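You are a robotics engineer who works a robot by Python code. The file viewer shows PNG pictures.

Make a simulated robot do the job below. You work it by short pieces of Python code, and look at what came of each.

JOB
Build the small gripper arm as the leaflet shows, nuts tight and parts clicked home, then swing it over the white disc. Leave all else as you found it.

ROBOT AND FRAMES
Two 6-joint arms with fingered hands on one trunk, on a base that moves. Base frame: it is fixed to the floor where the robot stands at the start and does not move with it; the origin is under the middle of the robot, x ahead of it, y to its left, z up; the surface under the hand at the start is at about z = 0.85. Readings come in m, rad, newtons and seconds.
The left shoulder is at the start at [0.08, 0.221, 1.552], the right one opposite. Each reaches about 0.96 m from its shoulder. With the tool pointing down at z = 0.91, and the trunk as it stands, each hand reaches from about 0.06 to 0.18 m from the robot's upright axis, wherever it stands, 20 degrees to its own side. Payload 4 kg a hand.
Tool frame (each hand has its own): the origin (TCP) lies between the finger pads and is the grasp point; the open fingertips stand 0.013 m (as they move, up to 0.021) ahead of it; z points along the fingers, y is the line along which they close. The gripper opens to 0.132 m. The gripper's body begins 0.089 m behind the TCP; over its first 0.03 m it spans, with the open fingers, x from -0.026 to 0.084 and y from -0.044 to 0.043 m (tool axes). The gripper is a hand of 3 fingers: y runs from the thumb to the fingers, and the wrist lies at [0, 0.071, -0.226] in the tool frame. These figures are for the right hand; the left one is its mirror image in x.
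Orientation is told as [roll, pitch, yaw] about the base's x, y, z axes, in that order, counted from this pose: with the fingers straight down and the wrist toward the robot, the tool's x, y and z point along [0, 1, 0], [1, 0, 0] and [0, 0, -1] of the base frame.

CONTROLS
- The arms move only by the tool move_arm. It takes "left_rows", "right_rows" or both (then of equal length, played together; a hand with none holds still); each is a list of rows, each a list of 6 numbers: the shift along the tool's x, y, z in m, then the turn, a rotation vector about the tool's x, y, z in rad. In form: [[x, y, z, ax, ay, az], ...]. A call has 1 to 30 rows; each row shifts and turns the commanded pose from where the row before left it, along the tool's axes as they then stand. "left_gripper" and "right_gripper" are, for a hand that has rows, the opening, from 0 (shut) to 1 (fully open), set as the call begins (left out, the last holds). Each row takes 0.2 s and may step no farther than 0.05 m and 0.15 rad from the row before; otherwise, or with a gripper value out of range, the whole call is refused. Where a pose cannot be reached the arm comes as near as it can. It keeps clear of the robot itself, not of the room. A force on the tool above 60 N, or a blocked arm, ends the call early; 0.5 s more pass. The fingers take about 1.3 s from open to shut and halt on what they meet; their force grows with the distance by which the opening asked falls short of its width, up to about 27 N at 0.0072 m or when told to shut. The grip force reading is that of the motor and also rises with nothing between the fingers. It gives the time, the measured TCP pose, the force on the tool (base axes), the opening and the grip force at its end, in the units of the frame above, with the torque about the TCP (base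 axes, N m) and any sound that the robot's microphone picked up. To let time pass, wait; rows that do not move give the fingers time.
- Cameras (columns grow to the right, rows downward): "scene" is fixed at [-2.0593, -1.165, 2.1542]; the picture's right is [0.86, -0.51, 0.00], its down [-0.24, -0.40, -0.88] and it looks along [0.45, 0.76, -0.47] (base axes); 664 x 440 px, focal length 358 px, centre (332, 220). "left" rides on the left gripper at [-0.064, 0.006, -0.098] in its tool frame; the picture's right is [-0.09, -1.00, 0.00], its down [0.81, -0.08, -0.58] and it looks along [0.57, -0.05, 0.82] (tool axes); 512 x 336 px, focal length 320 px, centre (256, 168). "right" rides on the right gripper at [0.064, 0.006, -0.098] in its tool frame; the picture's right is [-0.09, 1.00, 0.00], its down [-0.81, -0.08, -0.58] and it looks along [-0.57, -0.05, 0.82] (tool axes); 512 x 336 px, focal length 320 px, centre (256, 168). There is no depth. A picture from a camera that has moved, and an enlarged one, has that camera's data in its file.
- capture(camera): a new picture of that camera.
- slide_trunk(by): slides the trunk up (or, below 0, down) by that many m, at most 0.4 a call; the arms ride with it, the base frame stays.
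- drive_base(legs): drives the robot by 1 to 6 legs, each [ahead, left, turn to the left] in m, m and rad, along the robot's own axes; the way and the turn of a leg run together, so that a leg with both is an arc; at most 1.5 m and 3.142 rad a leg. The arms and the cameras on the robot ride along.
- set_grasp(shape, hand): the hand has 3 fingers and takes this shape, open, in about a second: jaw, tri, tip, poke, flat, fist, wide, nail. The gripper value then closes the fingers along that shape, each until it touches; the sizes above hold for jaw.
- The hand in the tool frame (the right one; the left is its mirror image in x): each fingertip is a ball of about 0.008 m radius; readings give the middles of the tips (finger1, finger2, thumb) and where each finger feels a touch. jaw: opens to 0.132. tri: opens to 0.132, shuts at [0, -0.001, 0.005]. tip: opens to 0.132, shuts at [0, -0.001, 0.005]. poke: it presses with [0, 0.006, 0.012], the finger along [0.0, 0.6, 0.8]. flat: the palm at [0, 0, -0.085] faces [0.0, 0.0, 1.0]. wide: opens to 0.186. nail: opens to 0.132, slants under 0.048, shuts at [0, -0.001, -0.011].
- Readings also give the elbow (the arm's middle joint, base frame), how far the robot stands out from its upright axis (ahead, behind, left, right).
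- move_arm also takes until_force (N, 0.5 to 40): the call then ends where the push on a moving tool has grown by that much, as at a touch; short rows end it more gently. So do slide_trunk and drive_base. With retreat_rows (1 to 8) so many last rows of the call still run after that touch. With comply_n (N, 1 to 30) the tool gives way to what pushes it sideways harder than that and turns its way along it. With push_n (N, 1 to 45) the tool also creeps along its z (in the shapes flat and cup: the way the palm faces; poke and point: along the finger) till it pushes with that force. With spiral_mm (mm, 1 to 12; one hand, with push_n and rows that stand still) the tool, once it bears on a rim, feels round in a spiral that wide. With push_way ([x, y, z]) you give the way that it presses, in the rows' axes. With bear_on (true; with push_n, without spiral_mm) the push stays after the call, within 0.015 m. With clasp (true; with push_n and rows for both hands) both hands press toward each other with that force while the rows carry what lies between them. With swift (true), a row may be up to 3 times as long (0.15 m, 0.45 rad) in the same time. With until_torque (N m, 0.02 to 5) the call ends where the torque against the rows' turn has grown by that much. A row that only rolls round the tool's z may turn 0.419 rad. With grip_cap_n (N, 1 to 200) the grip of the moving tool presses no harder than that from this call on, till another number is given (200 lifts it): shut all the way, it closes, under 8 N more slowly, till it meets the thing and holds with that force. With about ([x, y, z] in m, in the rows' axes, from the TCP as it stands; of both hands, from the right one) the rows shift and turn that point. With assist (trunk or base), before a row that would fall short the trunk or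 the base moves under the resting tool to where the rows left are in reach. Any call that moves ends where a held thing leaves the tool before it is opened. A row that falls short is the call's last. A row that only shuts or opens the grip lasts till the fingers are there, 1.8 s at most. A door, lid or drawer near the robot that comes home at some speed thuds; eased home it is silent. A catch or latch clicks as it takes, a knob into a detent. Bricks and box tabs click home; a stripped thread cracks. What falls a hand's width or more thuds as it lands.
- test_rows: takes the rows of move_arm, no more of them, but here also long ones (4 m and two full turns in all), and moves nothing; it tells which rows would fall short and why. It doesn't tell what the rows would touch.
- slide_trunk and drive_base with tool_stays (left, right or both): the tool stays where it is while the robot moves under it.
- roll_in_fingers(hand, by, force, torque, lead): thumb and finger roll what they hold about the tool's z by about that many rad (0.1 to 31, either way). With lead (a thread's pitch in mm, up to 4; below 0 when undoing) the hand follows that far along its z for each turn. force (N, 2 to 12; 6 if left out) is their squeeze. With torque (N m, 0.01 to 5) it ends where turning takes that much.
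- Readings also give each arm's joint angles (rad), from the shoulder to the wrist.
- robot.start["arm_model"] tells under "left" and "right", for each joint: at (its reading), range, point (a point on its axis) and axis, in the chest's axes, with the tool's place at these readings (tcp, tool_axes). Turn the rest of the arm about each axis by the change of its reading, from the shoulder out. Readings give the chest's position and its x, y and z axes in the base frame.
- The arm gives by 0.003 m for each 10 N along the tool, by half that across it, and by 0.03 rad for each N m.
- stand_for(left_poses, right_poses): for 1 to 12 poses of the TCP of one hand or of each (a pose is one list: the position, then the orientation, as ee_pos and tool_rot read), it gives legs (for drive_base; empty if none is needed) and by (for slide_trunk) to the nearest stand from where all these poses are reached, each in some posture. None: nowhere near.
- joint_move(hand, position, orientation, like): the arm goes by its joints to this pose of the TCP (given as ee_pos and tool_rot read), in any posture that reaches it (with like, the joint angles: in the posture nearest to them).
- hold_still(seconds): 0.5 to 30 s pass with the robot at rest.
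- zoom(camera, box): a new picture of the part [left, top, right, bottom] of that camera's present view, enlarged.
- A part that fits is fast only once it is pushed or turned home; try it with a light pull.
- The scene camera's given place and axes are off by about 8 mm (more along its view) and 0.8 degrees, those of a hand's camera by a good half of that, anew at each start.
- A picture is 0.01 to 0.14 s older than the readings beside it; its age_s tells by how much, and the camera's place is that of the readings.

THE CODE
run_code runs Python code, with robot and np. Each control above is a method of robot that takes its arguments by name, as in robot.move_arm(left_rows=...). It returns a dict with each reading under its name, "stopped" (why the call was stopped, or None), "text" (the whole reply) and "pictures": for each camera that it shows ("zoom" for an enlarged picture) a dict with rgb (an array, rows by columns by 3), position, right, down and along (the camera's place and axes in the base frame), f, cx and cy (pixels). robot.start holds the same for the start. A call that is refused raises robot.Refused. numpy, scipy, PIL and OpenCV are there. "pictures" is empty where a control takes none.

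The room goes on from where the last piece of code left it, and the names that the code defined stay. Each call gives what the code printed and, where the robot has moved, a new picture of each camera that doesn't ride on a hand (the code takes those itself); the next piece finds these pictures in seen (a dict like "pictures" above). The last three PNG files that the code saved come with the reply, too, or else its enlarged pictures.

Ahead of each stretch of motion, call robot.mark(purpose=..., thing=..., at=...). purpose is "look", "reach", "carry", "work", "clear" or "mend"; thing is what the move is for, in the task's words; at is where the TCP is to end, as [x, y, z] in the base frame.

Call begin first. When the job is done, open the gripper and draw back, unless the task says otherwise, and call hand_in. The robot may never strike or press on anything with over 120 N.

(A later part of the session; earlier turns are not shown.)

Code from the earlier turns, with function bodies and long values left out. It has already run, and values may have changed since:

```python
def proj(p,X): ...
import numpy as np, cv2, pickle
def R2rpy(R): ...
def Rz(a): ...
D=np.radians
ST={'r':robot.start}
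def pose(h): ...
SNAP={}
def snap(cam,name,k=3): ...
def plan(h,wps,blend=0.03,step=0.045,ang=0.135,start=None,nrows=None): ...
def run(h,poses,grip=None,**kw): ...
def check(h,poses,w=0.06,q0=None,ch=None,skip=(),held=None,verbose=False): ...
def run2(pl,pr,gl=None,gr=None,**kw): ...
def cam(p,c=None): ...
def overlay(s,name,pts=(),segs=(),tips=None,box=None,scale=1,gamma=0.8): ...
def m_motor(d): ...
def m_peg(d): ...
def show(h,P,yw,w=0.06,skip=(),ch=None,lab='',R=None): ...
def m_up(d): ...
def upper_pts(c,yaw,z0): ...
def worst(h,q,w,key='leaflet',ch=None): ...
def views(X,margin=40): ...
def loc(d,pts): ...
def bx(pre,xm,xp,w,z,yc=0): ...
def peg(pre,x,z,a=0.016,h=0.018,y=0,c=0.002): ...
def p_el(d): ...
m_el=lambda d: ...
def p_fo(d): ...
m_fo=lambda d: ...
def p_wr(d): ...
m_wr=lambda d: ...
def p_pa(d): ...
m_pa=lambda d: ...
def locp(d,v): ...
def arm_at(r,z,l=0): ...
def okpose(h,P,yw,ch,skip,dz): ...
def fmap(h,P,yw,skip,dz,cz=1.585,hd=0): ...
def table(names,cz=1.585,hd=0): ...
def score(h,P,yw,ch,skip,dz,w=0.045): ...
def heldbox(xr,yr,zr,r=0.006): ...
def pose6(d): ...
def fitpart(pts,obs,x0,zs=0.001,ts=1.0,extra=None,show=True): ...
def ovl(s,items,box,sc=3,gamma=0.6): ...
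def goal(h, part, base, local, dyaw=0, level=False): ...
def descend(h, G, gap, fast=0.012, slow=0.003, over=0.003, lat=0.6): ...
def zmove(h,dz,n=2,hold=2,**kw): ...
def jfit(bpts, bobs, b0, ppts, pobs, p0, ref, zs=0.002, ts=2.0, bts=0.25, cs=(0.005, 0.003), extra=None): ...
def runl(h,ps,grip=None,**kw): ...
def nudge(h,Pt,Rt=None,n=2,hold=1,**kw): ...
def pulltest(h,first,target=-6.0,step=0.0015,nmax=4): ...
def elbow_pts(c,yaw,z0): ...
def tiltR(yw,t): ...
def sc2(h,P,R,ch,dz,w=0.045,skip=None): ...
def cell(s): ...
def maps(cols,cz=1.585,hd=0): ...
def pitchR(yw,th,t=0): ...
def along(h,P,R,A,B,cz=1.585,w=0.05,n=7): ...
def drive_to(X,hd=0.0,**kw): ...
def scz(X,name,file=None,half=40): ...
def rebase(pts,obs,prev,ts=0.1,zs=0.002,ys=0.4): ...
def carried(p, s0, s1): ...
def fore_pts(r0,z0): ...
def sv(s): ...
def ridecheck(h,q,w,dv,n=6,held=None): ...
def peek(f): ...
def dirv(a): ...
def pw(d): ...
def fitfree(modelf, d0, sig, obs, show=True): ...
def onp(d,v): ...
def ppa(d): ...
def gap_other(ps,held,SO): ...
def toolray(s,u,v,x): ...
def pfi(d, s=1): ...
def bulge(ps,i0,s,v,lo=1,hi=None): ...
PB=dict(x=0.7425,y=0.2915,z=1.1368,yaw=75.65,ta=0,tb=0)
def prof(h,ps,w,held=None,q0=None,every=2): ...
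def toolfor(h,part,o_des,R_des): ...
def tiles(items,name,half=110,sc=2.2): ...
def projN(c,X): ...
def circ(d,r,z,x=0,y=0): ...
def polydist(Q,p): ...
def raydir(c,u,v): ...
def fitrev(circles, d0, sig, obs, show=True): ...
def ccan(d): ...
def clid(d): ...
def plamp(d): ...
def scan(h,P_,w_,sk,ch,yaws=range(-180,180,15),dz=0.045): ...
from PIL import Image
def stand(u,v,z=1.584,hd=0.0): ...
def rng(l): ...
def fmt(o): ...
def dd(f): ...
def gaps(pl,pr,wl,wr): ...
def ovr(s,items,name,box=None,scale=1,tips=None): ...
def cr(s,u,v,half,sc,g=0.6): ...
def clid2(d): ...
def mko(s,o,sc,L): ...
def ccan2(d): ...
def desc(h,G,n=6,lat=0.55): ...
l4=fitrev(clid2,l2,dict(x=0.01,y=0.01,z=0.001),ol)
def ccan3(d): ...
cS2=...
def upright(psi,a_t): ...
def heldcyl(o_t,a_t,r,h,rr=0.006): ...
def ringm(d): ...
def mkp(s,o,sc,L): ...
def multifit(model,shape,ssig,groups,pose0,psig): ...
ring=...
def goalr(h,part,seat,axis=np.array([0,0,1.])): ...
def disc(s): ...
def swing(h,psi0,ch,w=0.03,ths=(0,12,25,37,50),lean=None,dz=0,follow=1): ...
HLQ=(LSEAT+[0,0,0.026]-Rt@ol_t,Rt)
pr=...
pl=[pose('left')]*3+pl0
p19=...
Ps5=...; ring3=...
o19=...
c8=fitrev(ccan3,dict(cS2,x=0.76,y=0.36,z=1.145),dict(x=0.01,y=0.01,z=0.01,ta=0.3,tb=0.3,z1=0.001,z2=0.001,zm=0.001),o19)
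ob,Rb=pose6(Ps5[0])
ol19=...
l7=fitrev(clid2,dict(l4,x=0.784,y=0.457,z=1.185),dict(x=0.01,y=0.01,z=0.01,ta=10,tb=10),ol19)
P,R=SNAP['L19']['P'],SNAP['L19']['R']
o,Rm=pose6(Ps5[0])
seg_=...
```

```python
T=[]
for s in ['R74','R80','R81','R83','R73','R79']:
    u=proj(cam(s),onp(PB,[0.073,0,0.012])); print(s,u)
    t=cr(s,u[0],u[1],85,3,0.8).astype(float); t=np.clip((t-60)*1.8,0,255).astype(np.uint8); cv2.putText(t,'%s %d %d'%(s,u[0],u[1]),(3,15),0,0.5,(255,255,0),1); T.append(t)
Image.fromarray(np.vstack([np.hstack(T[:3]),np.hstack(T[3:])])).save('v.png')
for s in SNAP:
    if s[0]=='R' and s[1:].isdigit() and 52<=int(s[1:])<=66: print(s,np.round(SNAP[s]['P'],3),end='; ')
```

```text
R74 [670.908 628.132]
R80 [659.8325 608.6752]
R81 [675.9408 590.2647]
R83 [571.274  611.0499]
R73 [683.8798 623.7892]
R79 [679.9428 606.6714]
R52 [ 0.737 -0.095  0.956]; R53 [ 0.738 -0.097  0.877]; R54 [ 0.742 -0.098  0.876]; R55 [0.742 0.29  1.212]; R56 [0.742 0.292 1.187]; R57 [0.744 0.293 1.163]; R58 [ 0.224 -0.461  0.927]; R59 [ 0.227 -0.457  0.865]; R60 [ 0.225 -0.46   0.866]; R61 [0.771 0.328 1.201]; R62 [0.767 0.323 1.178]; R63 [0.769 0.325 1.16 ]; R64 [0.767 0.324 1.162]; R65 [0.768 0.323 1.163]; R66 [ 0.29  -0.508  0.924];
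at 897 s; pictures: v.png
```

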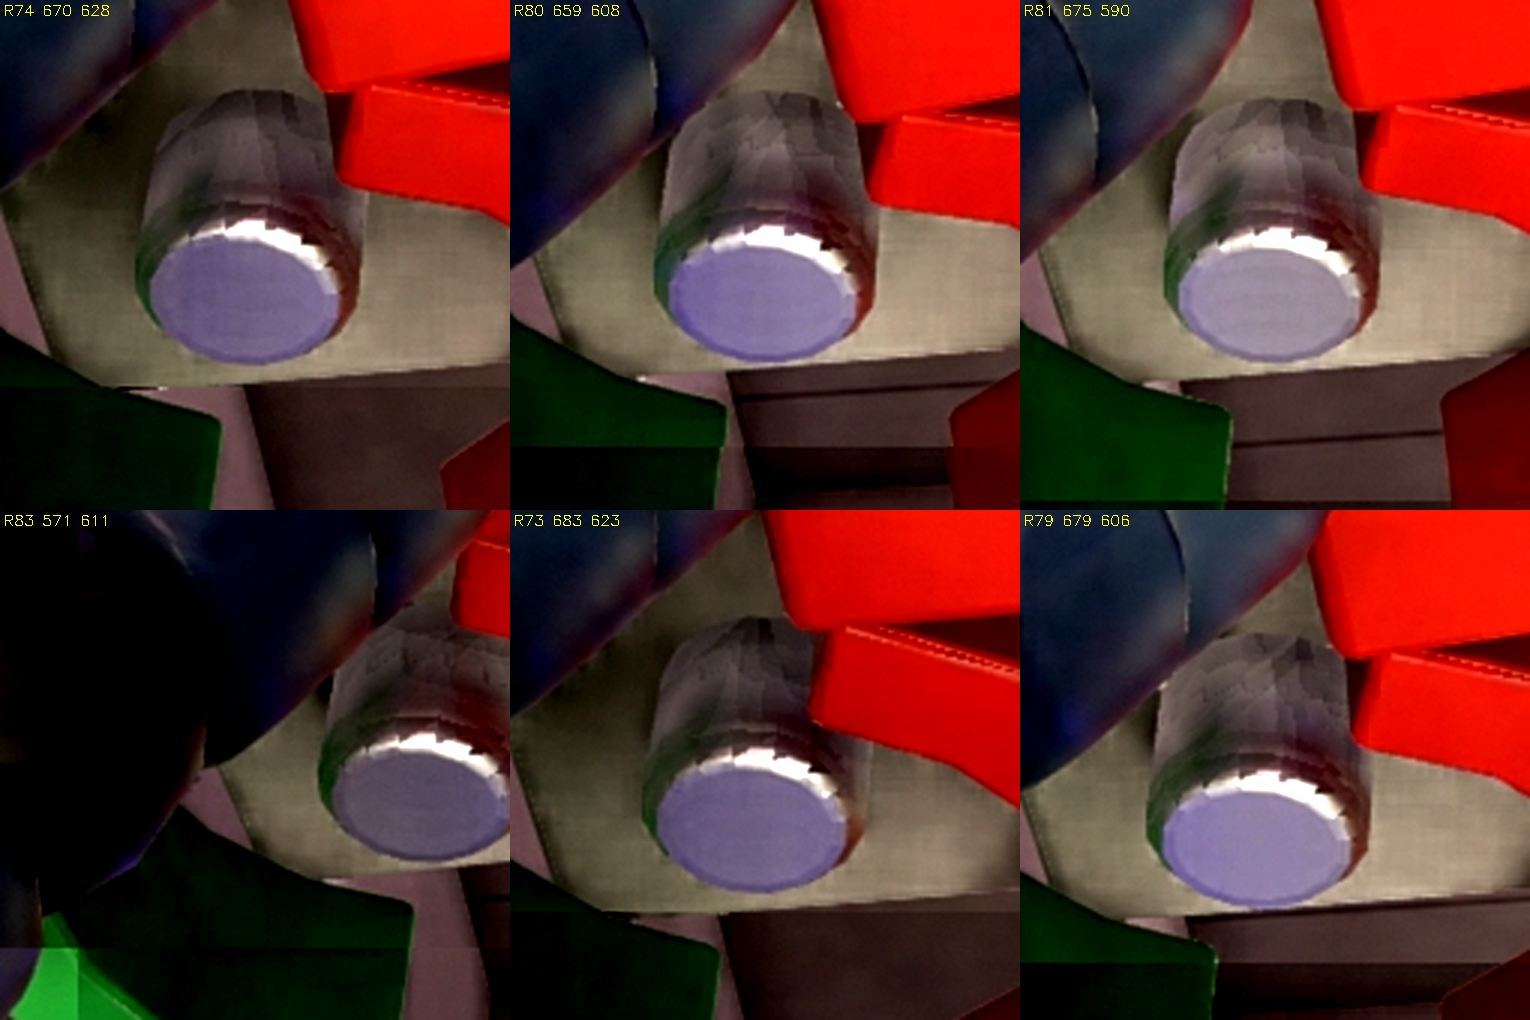

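```python
def cpeg(d): return {'b':(d['r1'],0),'t':(d['r2'],d['h'])}
op=mko('R81',(675-85-1020/3,590-85),3,{'b':[(1275,98),(1210,115),(1335,108)],'t':[(1270,250),(1190,300),(1348,298),(1268,353)],'side:b':[(1170,210),(1381,240)]})
pg=fitrev(cpeg,dict(x=0.76,y=0.361,z=1.142,yaw=0,ta=0,tb=0,r1=0.006,r2=0.0045,h=0.01),dict(x=0.005,y=0.005,z=0.0005,r1=0.002,r2=0.002,h=0.005),op)
op=mko('R74',(670-85,628-85),3,{'b':[(258,90),(190,108)],'t':[(250,237),(162,295),(328,298),(245,354)],'side:b':[(143,220),(365,230)]})
pg=fitrev(cpeg,dict(x=0.76,y=0.361,z=1.142,yaw=0,ta=0,tb=0,r1=0.006,r2=0.0045,h=0.01),dict(x=0.005,y=0.005,z=0.0005,r1=0.002,r2=0.002,h=0.005),op)
scz(np.array([0.76,0.361,1.16]),'S6',file='a.png',half=20)
T=[]
for s in SNAP:
    X=np.array([0.7,-0.096,0.86])
    if s in('R52','R53','R55','R56','R61','R62'):
        t=cv2.resize(SNAP[s]['rgb'],(768,504),interpolation=cv2.INTER_AREA).copy(); cv2.putText(t,s,(3,15),0,0.5,(255,255,0),1); T.append(t)
Image.fromarray(np.vstack([np.hstack(T[i:i+2]) for i in (0,2,4)])).save('v.png')
```

```text
{'x': '0.7609(0.0003)', 'y': '0.3622(0.0005)', 'z': '1.1420(0.0005)', 'r1': '0.0060(0.0001)', 'r2': '0.0043(0.0001)', 'h': '0.0103(0.0003)'}
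  res [-0.4 -0.2  0.6 -0.7  0.4  0.5 -0.6  0.3 -0.2]
{'x': '0.7610(0.0003)', 'y': '0.3621(0.0004)', 'z': '1.1420(0.0005)', 'r1': '0.0061(0.0001)', 'r2': '0.0045(0.0001)', 'h': '0.0099(0.0003)'}
  res [ 0.1 -0.2 -0.1  0.   0.1 -0.1  0.1 -0.1]
at 897 s; pictures: a.png, v.png
```

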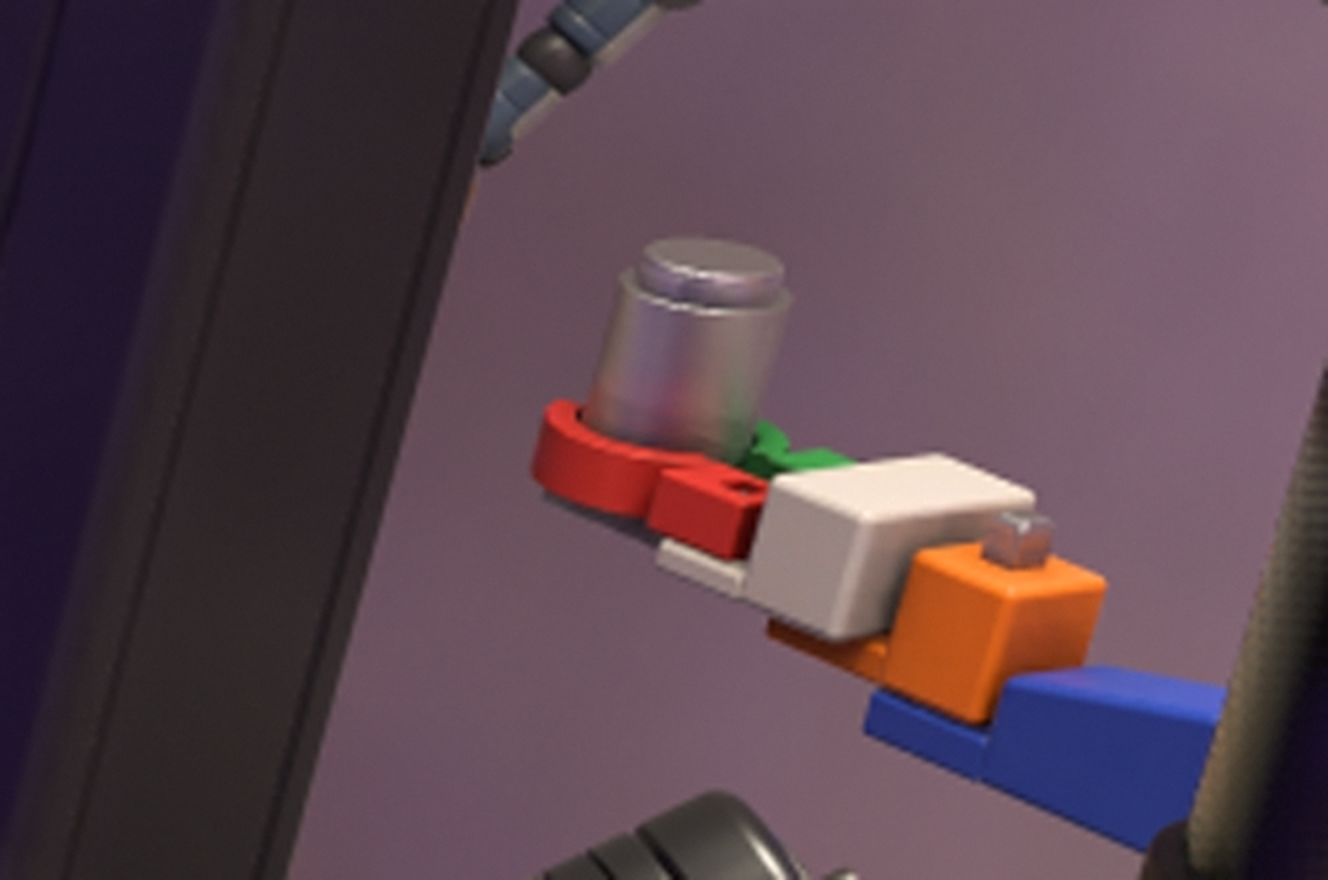

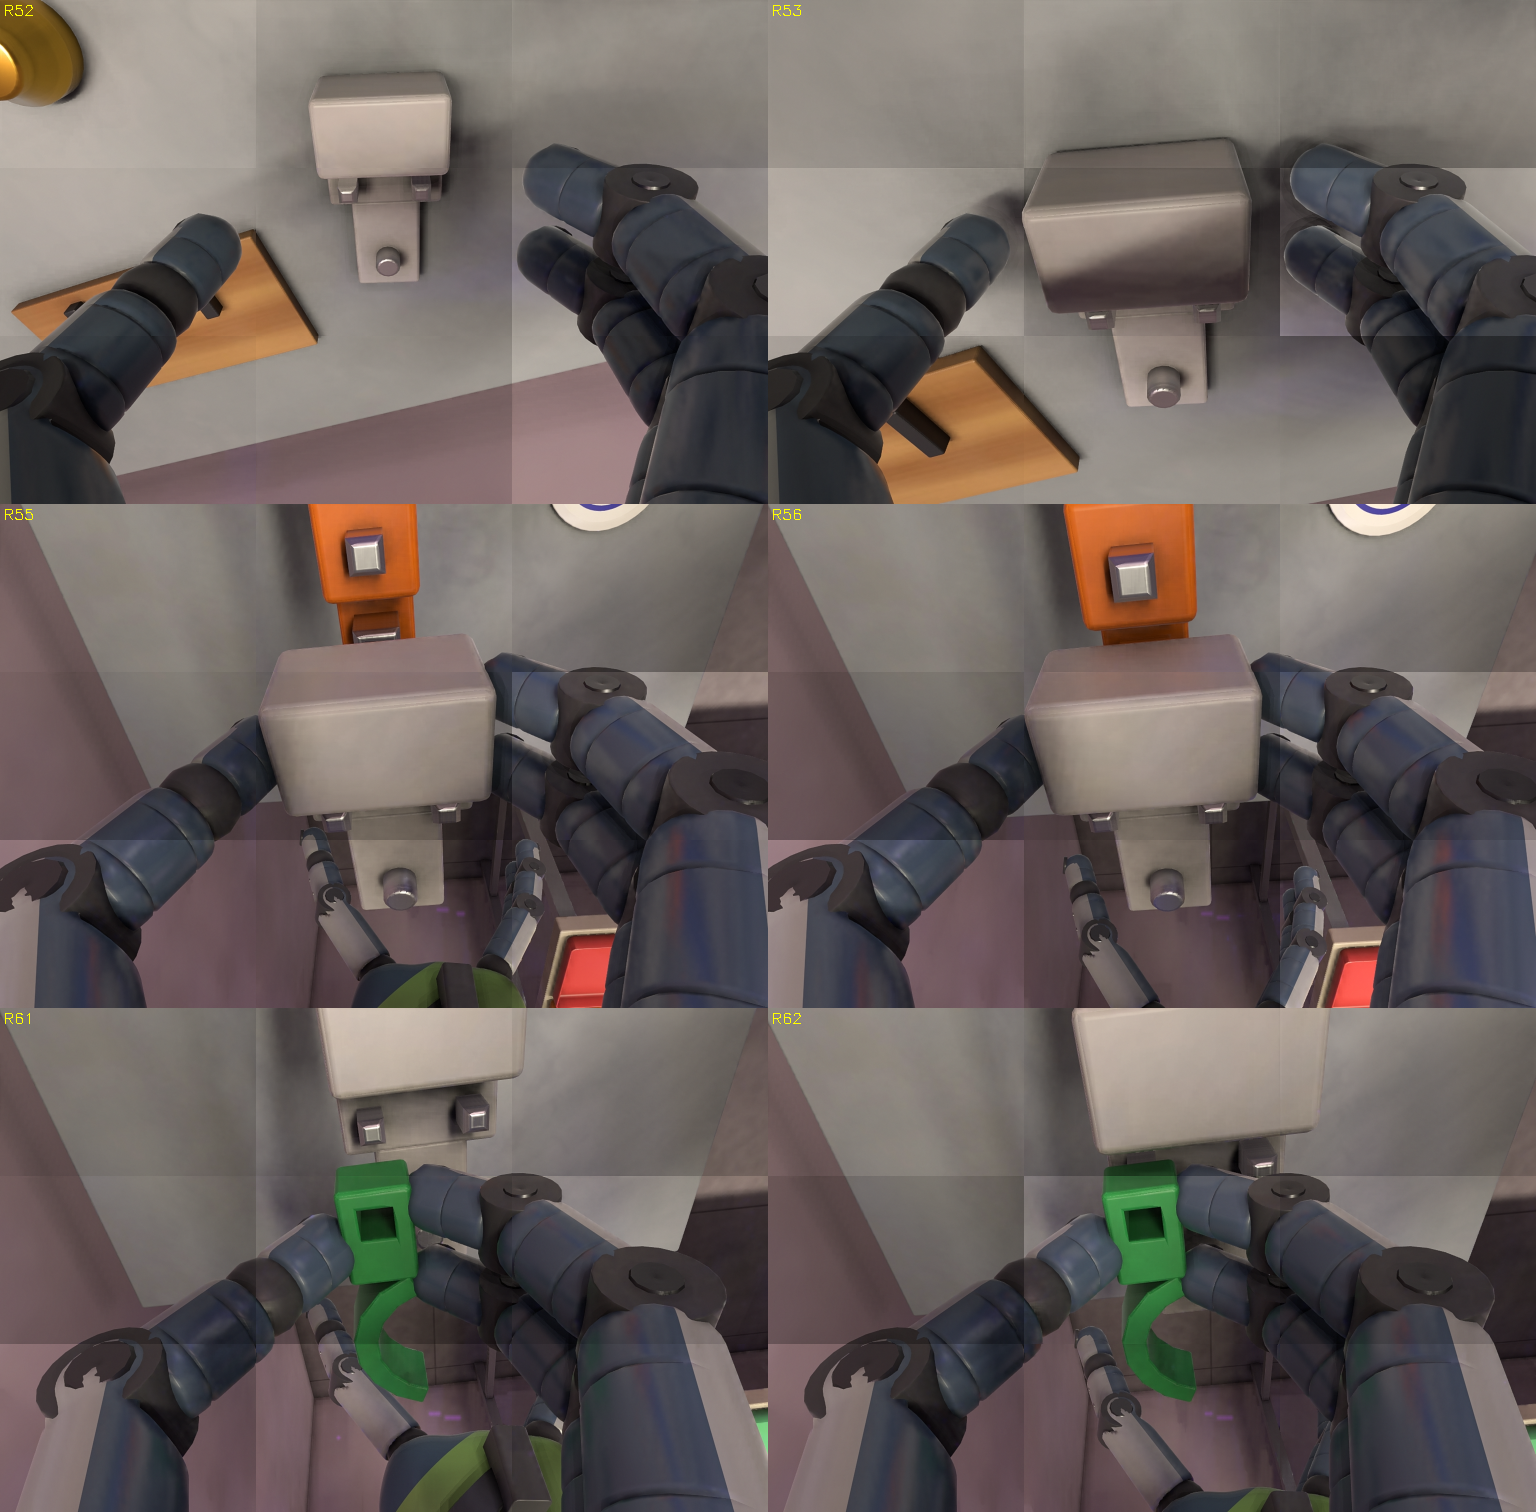

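```python
CT=np.array([0.7583,0.3595,1.2038])
G=goalr('left',l7,CT+[0,0,0.018]); print(G[0],np.degrees(R2rpy(G[1])))
P,R=pose('left'); o,Rm=pose6(l7); ol_t,al_t=R.T@(o-SNAP['L19']['P']),R.T@Rm[:,2]; hl=heldcyl(ol_t,al_t,0.021,0.028)
for dpsi in (-10,0,8):
    Rg=Rz(D(dpsi))@G[1]
    for dz in (0.018,-0.008): show('left',CT+[0,0,dz]-Rg@ol_t,142+dpsi,w=0.035,R=Rg,skip=('can2',))
ps=plan('left',[(np.array([0.772,0.405,G[0][2]+0.004]),G[1]),G],step=0.018)
check('left',ps,w=0.02,held=hl); prof('left',ps,0.02,held=hl,every=1)
```

```text
[0.76   0.3583 1.2536] [  6.8025  -1.8851 141.6762]
 left 132 [0.758 0.359 1.253] m0.14 c0.078 palm2 [ 0.12  0.58  0.    1.69  0.62 -1.86  2.53]
 left 132 [0.758 0.359 1.227] m0.19 c0.054 red2 [ 0.12  0.54  0.    1.66  0.61 -1.82  2.5 ]
 left 142 [0.758 0.359 1.253] m0.20 c0.080 red2 [ 0.12  0.56  0.    1.73  0.54 -1.81  2.66]
 left 142 [0.758 0.359 1.227] m0.25 c0.054 red2 [ 0.12  0.52  0.    1.71  0.53 -1.75  2.63]
 left 150 [0.758 0.359 1.253] m0.23 c0.080 red2 [ 0.11  0.54  0.    1.76  0.46 -1.77  2.77]
 left 150 [0.758 0.359 1.227] m0.26 c0.054 red2 [ 0.11  0.5   0.    1.74  0.46 -1.71  2.74]
left: 8 rows, ikerr 0.0000, margin 0.20 @5, clear 0.019 can2 @7, dq 0.04
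0:0.052can2 1:0.040can2 2:0.028can2 3:0.021can2 4:0.019can2 5:0.020can2 6:0.019can2 7:0.019can2
at 897 s; pictures: none, as the robot has not moved
```

```python
r=run('left',ps+[ps[-1]])
snap('left','L20'); print(r['left_fingertips'])
Image.fromarray(cr('L20',790,300,300,2.2,0.55)).save('b.png')
```

```text
> left joints allow a turn about the tool's z of: [0.524, -0.349]
 t=899.6 left pos [0.757, 0.3581, 1.254] rpy [  6.8  -1.9 141.6] F [0.5, 0.2, -0.7] M [0.01, -0.03, -0.01] w 0.0162 gf 26.9
    {'left_touch': [[-0.0092, 0.0117, 0.0044], [0.0069, 0.0093, 0.0053], [-0.001, -0.0107, 0.0051]]}
[[-0.0124, 0.0164, 0.0039], [0.0115, 0.0116, 0.0037], [0.0004, -0.0153, 0.0045]]
at 900 s; pictures: scene, L20.png, b.png
```

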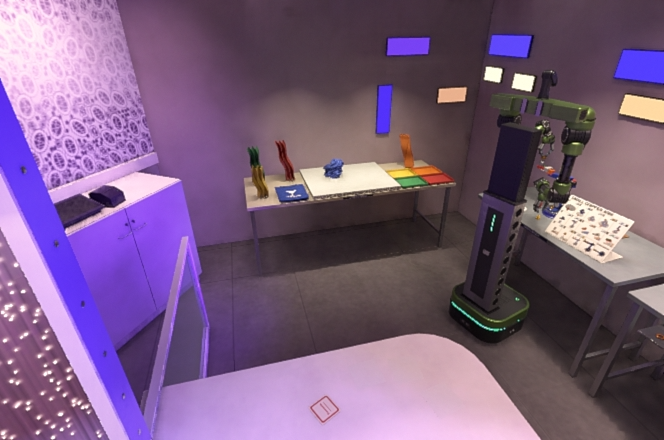

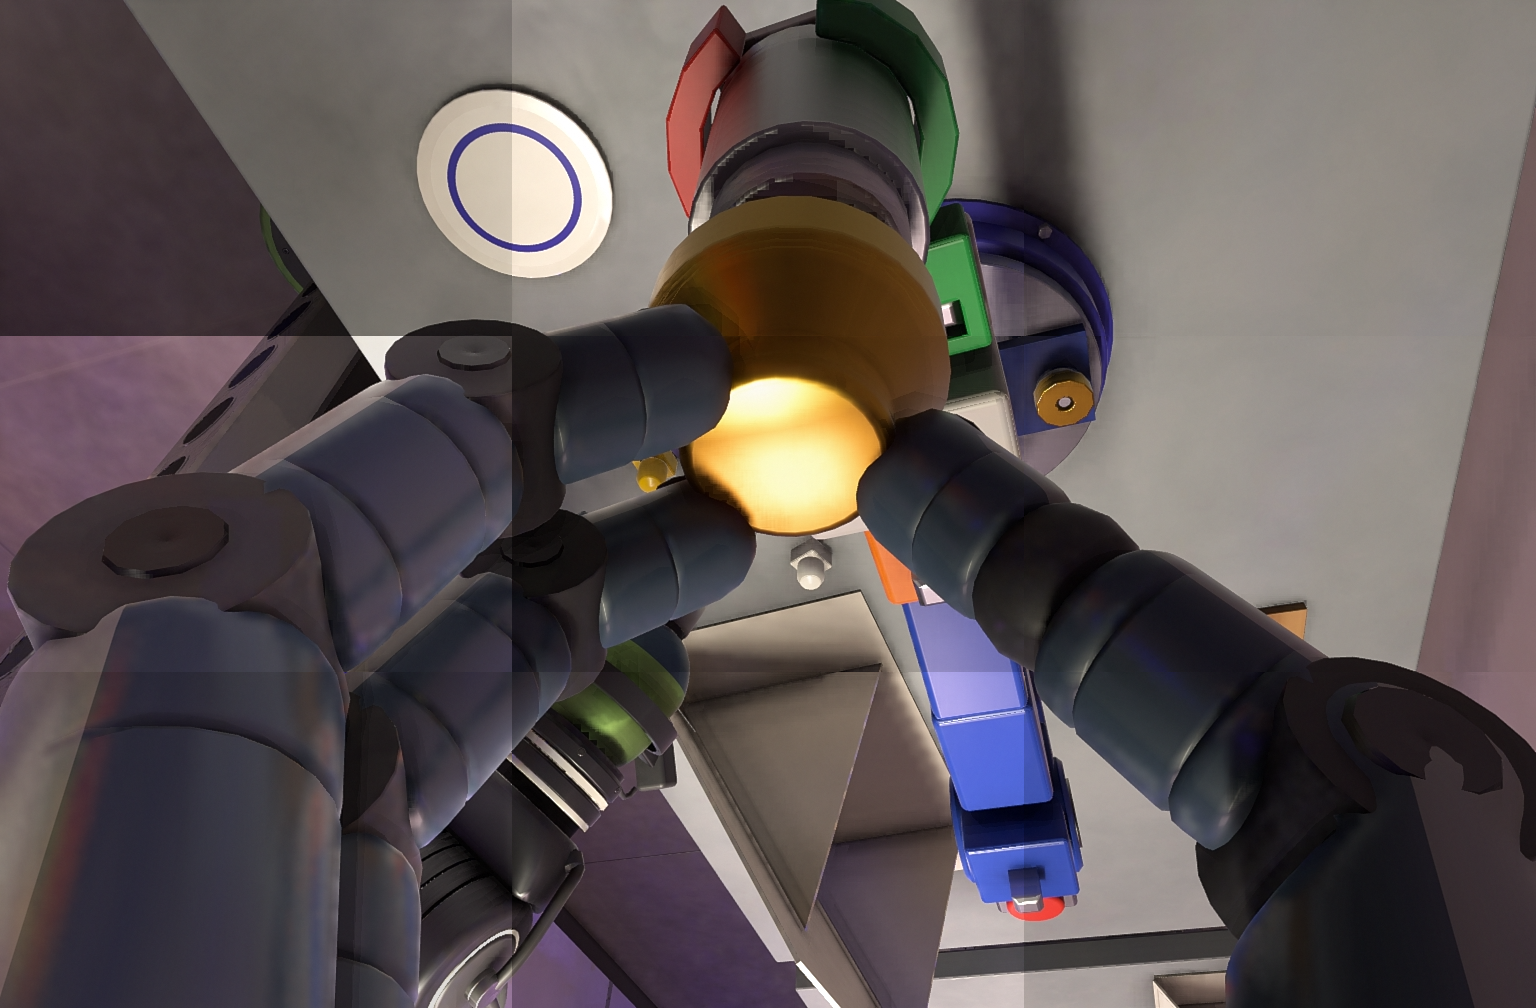

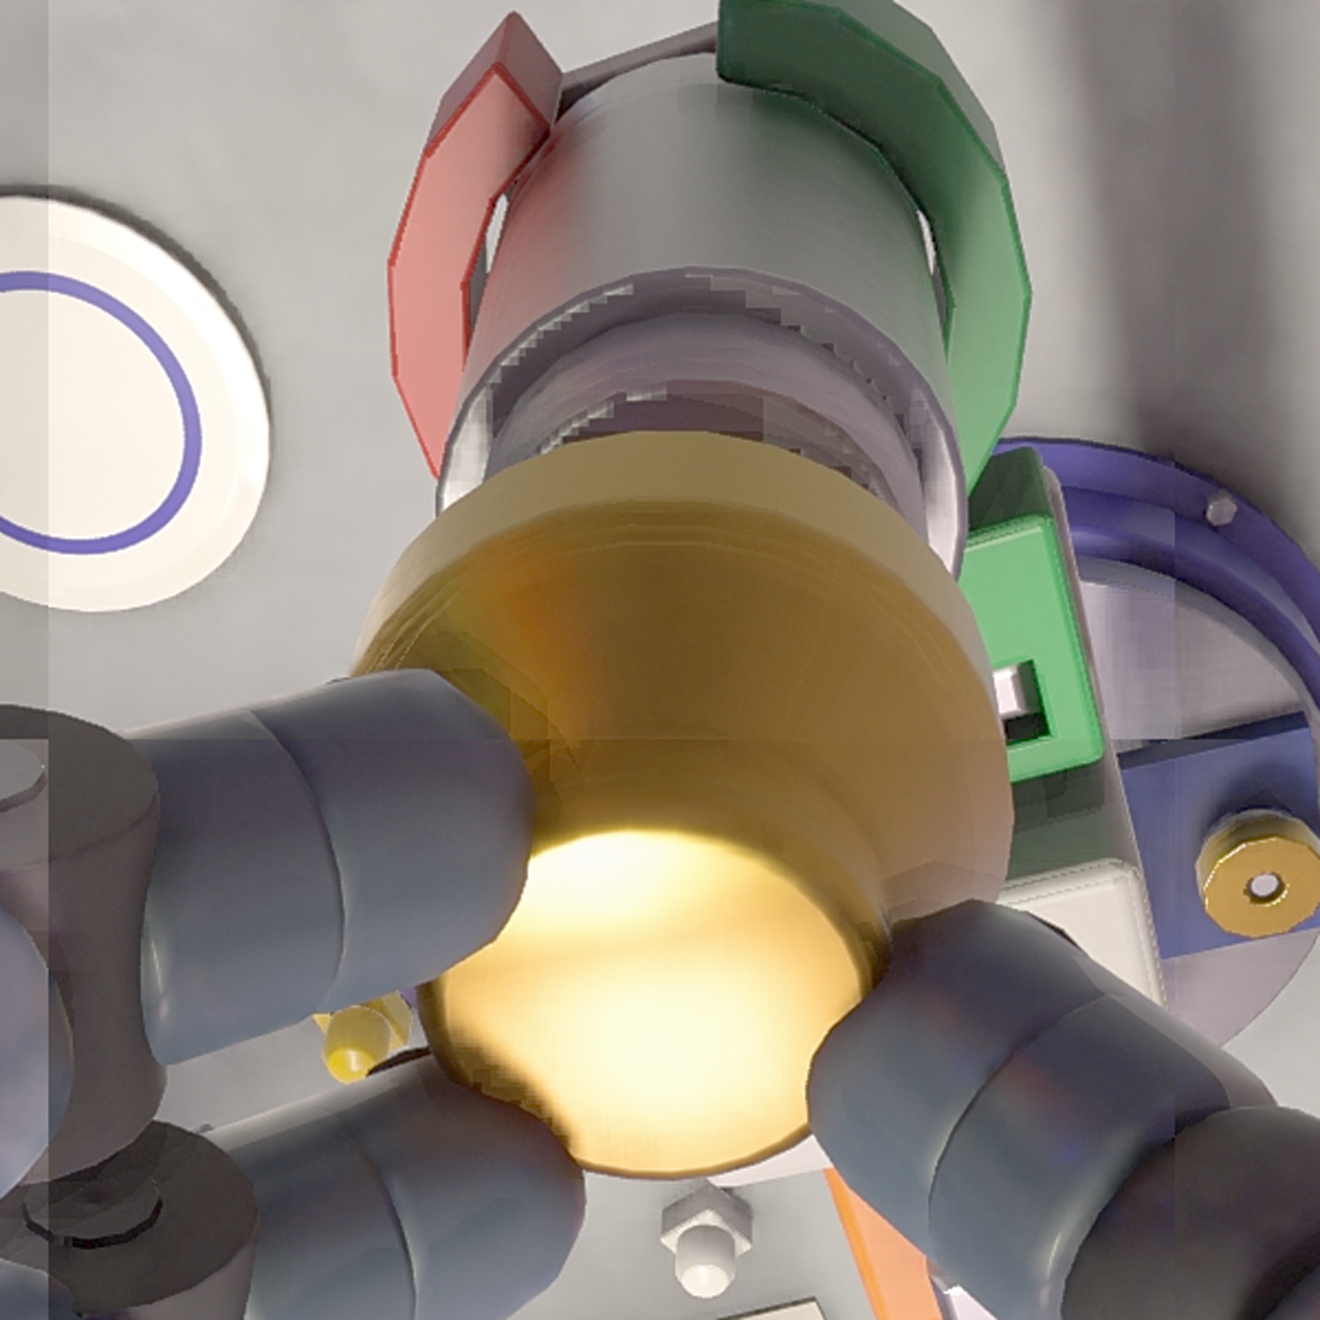

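```python
p20=mkp('L20',(490,0),2.2,dict(ro7=(498,62),ri7=(550,128),ro7b=(513,11),ro6=(425,153),ri6=(497,197),ro5=(388,265),ri5=(462,287),ro4=(392,375),gi7=(719,76),gi6=(805,97),gi5=(880,147),go5=(942,80),go4=(1004,175),go3=(1031,293),gi3=(955,305),go2=(1016,405)))
_,Ps6=multifit(ringm,ring3,dict(zb=0.0001),[p20],dict(PB,x=0.742,y=0.29,z=1.137,yaw=75.9),dict(x=0.004,y=0.004,z=0.002,yaw=0.3,ta=0.3,tb=0.3))
_,Ps7=multifit(ringm,ring3,dict(zb=0.0001),[p20+p19[:-1]],dict(PB,x=0.742,y=0.29,z=1.137,yaw=75.9),dict(x=0.004,y=0.004,z=0.002,yaw=0.3,ta=0.3,tb=0.3))
print(onp(Ps6[0],[0.073,0,0.0095]),onp(Ps7[0],[0.073,0,0.0095]))
o20=mko('L20',(490,0),2.2,{'b':[(700,54)],'s':[(700,266),(437,500),(968,520),(560,310),(850,322)],'k':[(710,313),(590,340)],'u':[(690,381)],'side:b':[(505,215),(470,350),(925,240),(950,380)]})
cS3=dict(c8)
c9=fitrev(ccan3,dict(cS3,z=1.1465,ta=0,tb=0),dict(x=0.01,y=0.01,z=0.002,ta=0.3,tb=0.3),o20)
c10=fitrev(ccan3,dict(cS3,z=1.1465,ta=0,tb=0),dict(x=0.01,y=0.01,z=0.003,ta=0.3,tb=0.3),o20+o19)
ol20=[('L20',o[1],o[2],o[3]-0.5) for o in ol19]
l8=fitrev(clid2,dict(l4,x=0.758,y=0.359,z=1.22),dict(x=0.01,y=0.01,z=0.01,ta=10,tb=10),ol20)
print(SNAP['L20']['P'])
ovr('L20',[(ccan3,c9),(clid2,l8)],'a.png',box=(600,0,1000,560),scale=2.4)
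```

```text
{'zb': '0.0074(0.0001)'}
L20 {'x': 0.7425, 'y': 0.2901, 'z': 1.138, 'yaw': 75.7046, 'ta': -0.2177, 'tb': 0.0129} rms 1.0 []
{'zb': '0.0075(0.0001)'}
L20 {'x': 0.7427, 'y': 0.2912, 'z': 1.1407, 'yaw': 75.7155, 'ta': 0.0687, 'tb': 0.1395} rms 4.4 [('ro7', array([-4., -0.])), ('ri7', array([-3.,  2.])), ('ro7b', array([-4., -1.])), ('ro6', array([-5.,  1.])), ('ri6', array([-5.,  2.])), ('ro5', array([-5.,  1.])), ('ro4', array([-4.,  2.])), ('ro7', array([10., -1.])), ('ri7', array([11., -1.])), ('ro7b', array([ 9., -2.])), ('ro6', array([ 8., -1.])), ('ri6', array([ 8., -1.])), ('ro5', array([ 9., -0.])), ('ri5', array([9., 0.])), ('ro4', array([8., 1.])), ('ri4', array([ 9., -2.])), ('ro3', array([ 7., -1.]))]
[0.7605 0.3609 1.1472] [0.7607 0.3619 1.1503]
{'x': '0.7604(0.0002)', 'y': '0.3601(0.0002)', 'z': '1.1462(0.0007)', 'ta': '0.0756(0.1765)', 'tb': '-0.1056(0.1879)'}
  res [ 0.   1.9 -0.7  0.2 -0.7 -3.8  1.7  1.3 -2.5  0.   0.1 -0.2  0.6]
{'x': '0.7602(0.0002)', 'y': '0.3606(0.0002)', 'z': '1.1486(0.0002)', 'ta': '-0.6908(0.2133)', 'tb': '-0.8156(0.2726)'}
  res [ 1.7  4.2 -9.9  6.6 -3.7  2.8  4.7 -0.7  0.2 -2.1 -4.7  1.1  4.4 -1.8 -0.3 -2.9  3.7 -9.  -1.7  3.5 -7.8 -0.3 -2.4  5.4  4.2 -9.2 -8. ]
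{'x': '0.7585(0.0001)', 'y': '0.3598(0.0002)', 'z': '1.2216(0.0003)', 'ta': '0.0428(0.3140)', 'tb': '-0.0605(0.3363)'}
  res [-0.6 -0.2  0.1 -0.6 -0.5 -1.8  2.   1.4  1.7  1.1 -0.  -1.3 -2.6  0.3 -1.4 -0.9  0.4]
[0.7583 0.3588 1.2526]
at 900 s; pictures: a.png
```

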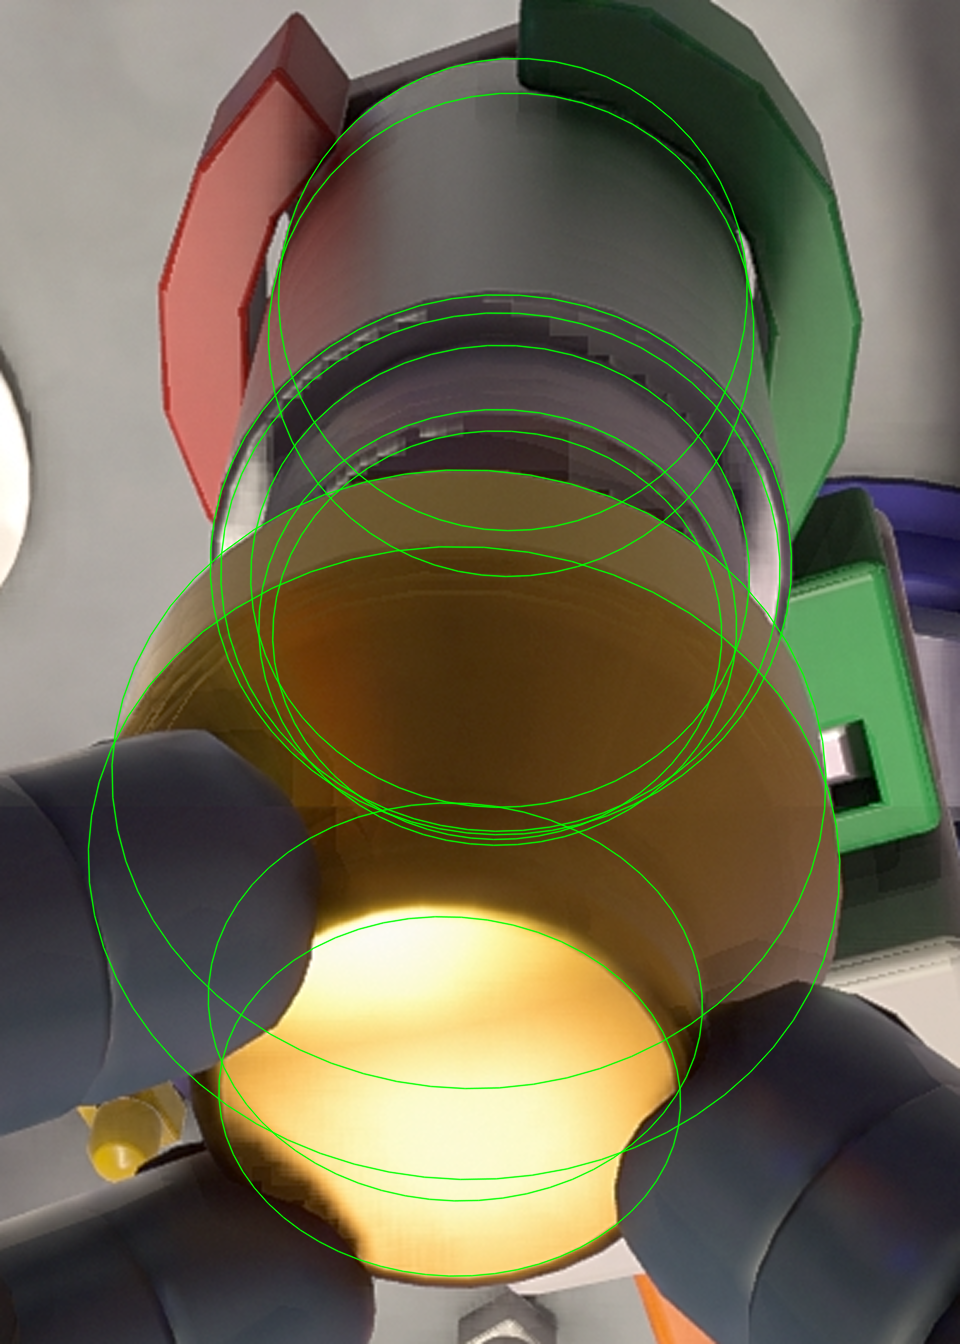

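```python
P,R=pose('left')
ps=desc('left',(P+[0.0019,0.0005,-0.014],R),n=3)
r=run('left',ps+[ps[-1]]); print(pose('left')[0]-P)
snap('left','L21'); print(SNAP['L21']['P']-SNAP['L20']['P'])
Image.fromarray(cr('L21',790,300,300,2.2,0.55)).save('b.png')
```

```text
> left joints allow a turn about the tool's z of: [0.524, -0.349]
 t=900.8 left pos [0.7591, 0.3559, 1.2387] rpy [  6.8  -1.9 141.6] F [-0.6, -0.7, -0.1] M [-0.01, 0.0, -0.01] w 0.0162 gf 27.2
    {'left_touch': [[-0.0089, 0.0132, 0.0051], [0.0073, 0.0082, 0.0069], [-0.0007, -0.0095, 0.0049]]}
[ 0.0021 -0.0022 -0.0153]
[ 0.0016 -0.0015 -0.0136]
at 901 s; pictures: scene, L21.png, b.png
```

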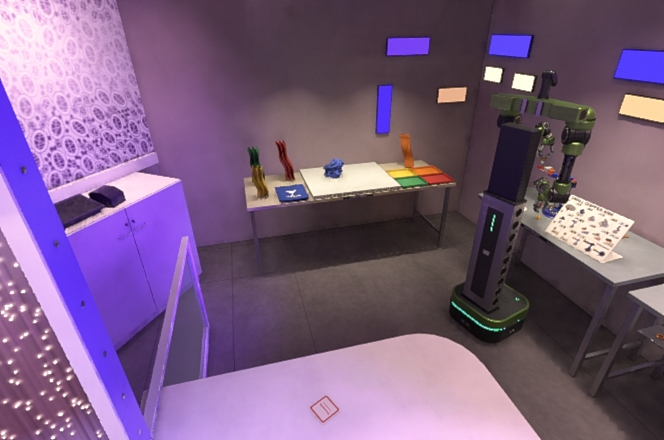

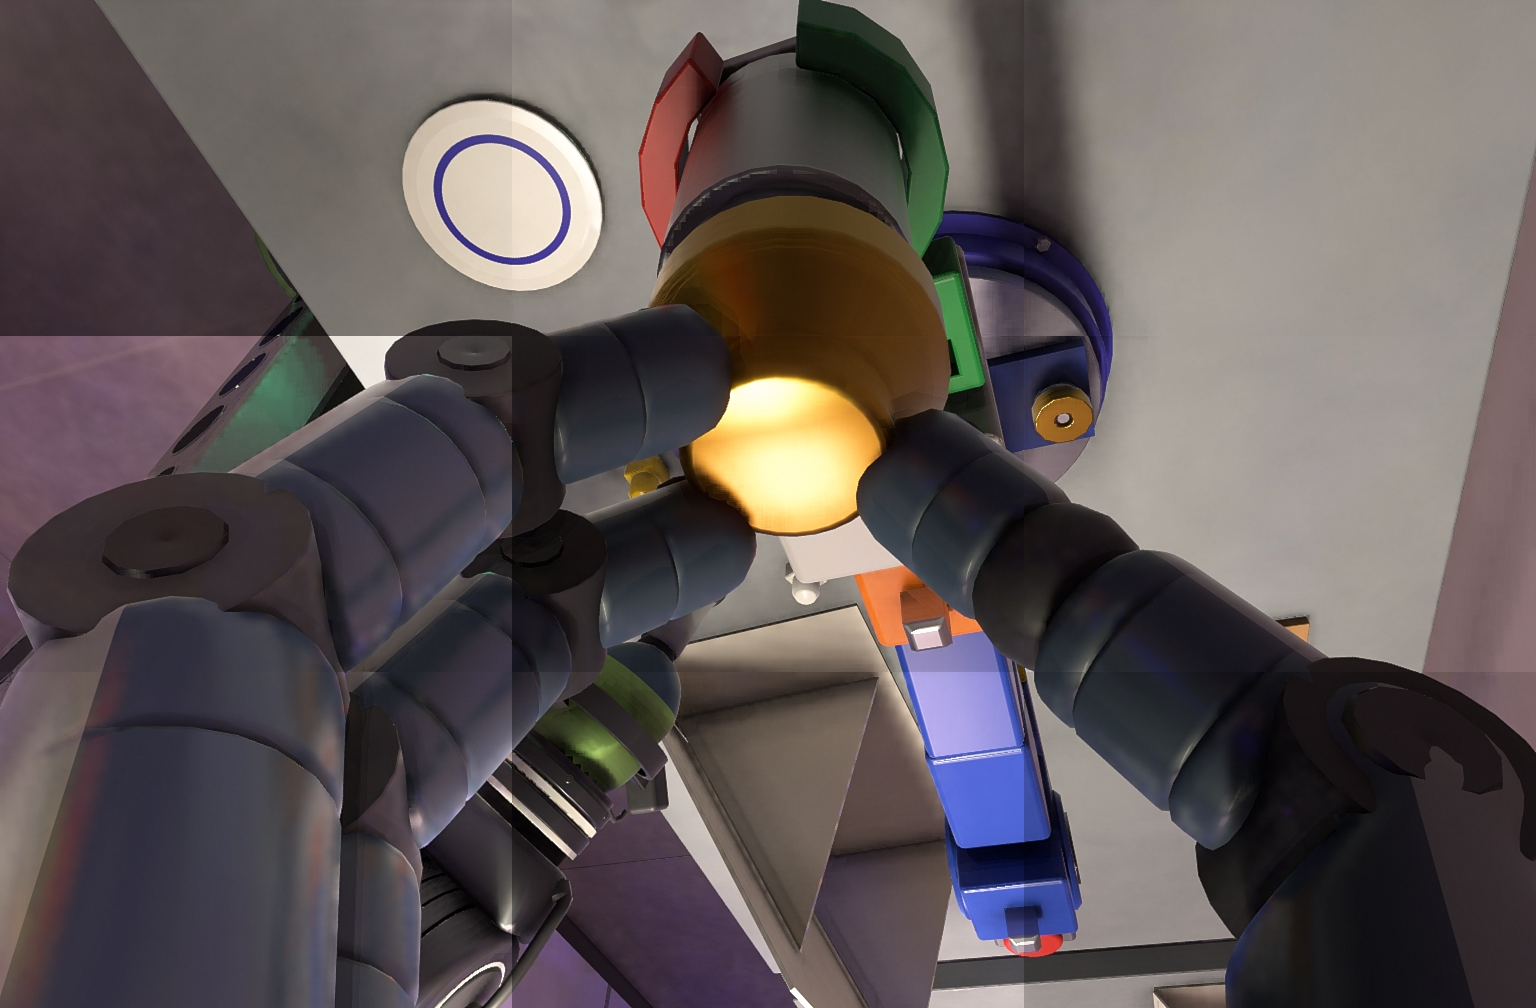

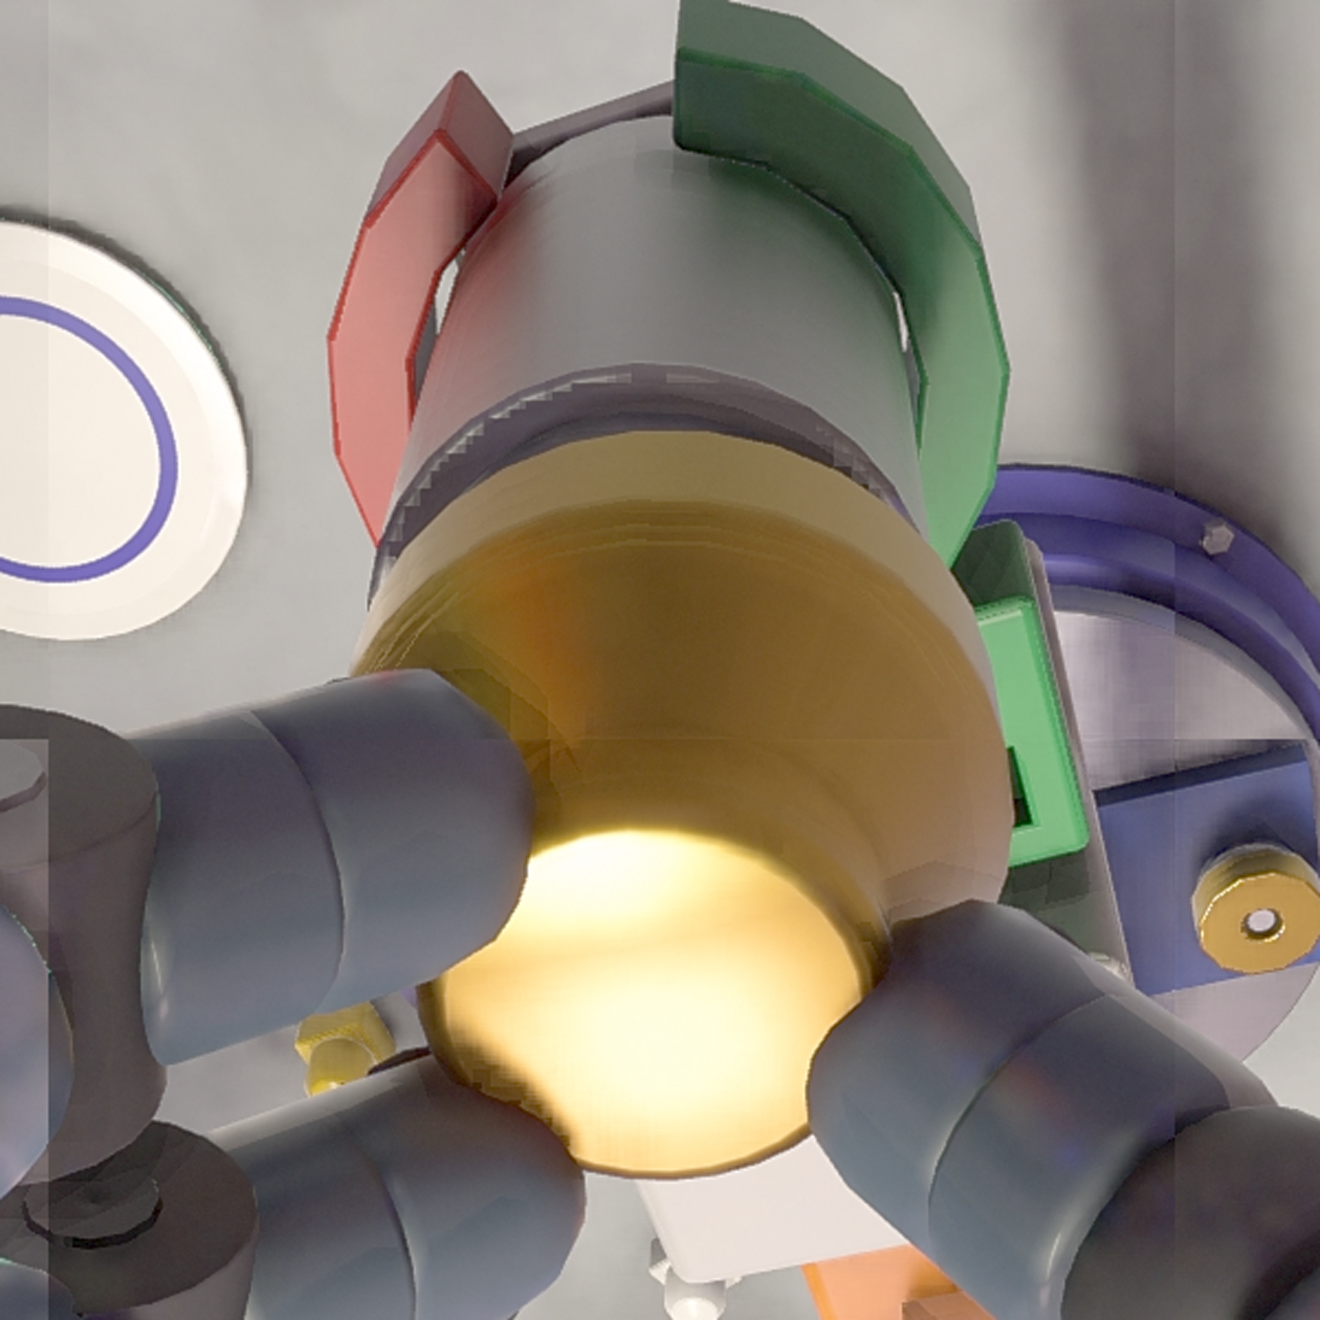

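```python
p21=mkp('L21',(490,0),2.2,dict(ro7=(440,131),ri7=(498,202),ro7b=(460,69),ro6=(364,222),ri6=(441,273),ro5=(328,340),ri5=(406,365),ro4=(334,454),gi7=(675,146),go7=(676,50),gi6=(768,166),go6=(802,74),gi5=(850,218),go5=(910,147),go4=(980,248),go3=(1010,371),gi3=(927,385),go2=(996,485)))
_,Ps8=multifit(ringm,ring3,dict(zb=0.0001),[p21],dict(PB,x=0.742,y=0.29,z=1.137,yaw=75.9),dict(x=0.004,y=0.004,z=0.002,yaw=0.3,ta=0.3,tb=0.3))
print(onp(Ps8[0],[0.073,0,0.0095]))
o21=mko('L21',(490,0),2.2,{'b':[(660,116),(560,142)],'s':[(650,363),(500,404),(800,412),(410,490)],'k':[(650,416)],'side:b':[(440,330),(400,485),(895,330),(918,480)]})
c11=fitrev(ccan3,dict(cS3,z=1.1465,ta=0,tb=0),dict(x=0.01,y=0.01,z=0.002,ta=0.3,tb=0.3),o21)
l9=fitrev(clid2,dict(l8,z=1.208),dict(x=0.01,y=0.01,z=0.01,ta=10,tb=10),[('L21',)+o[1:] for o in ol20])
print(onp(c11,[0,0,0.0577])-pose6(l9)[0])
```

```text
{'zb': '0.0074(0.0001)'}
L21 {'x': 0.7414, 'y': 0.2893, 'z': 1.1386, 'yaw': 75.9059, 'ta': -0.2214, 'tb': -0.1458} rms 1.2 []
[0.7592 0.3602 1.1479]
{'x': '0.7584(0.0002)', 'y': '0.3592(0.0002)', 'z': '1.1451(0.0009)', 'ta': '0.2912(0.1720)', 'tb': '0.0067(0.2178)'}
  res [-0.1  0.9  1.8  0.3 -2.1 -0.8 -0.3 -0.  -0.9 -0.6  0.6]
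{'x': '0.7601(0.0001)', 'y': '0.3583(0.0002)', 'z': '1.2080(0.0003)', 'ta': '-0.1016(0.3140)', 'tb': '-0.0240(0.3369)'}
  res [-0.6 -0.2  0.1 -0.6 -0.6 -1.8  2.   1.4  1.7  1.1 -0.  -1.3 -2.6  0.3 -1.5 -0.9  0.5]
[-0.0016  0.0006 -0.0052]
at 901 s; pictures: none, as the robot has not moved
```

```python
P,R=pose('left'); d=np.array([-0.0012,0.0012,-0.0116])
robot.mark(purpose='work',thing='brass lid',at=[float(v) for v in P+d])
zs=np.r_[0.001,np.linspace(0.003,-d[2]+0.005,7)]
r=run('left',[(P+[d[0],d[1],-z],R) for z in zs],until_force=7)
print('went',pose('left')[0]-P)
snap('left','L22'); print(SNAP['L22']['P']-SNAP['L21']['P'])
scz(np.array([0.76,0.361,1.19]),'S7',file='a.png',half=20)
Image.fromarray(cr('L22',790,300,300,2.2,0.55)).save('b.png')
```

```text
STOPPED: stopped in row 8 (left hand): the force on the tool changed by as much as was asked; the commanded pose now lies on the row's line, as far along as the tool got
  > left joints allow a turn about the tool's z of: [0.698, -0.349]
  > stopped in row 8 (left hand): the force on the tool changed by as much as was asked; the commanded pose now lies on the row's line, as far along as the tool got
 t=903.3 left pos [0.7603, 0.3586, 1.229] rpy [  6.7  -1.9 141.5] F [-1.7, 0.8, 2.7] M [0.03, 0.02, 0.0] w 0.0173 gf 26.2
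    {'left_touch': [[-0.0092, 0.0126, 0.0057], [0.0072, 0.0097, 0.0064], [-0.0004, -0.0106, 0.0038]]}
went [ 0.0012  0.0027 -0.0097]
[ 0.001   0.0019 -0.0103]
at 903 s; pictures: scene, L22.png, a.png, b.png
```

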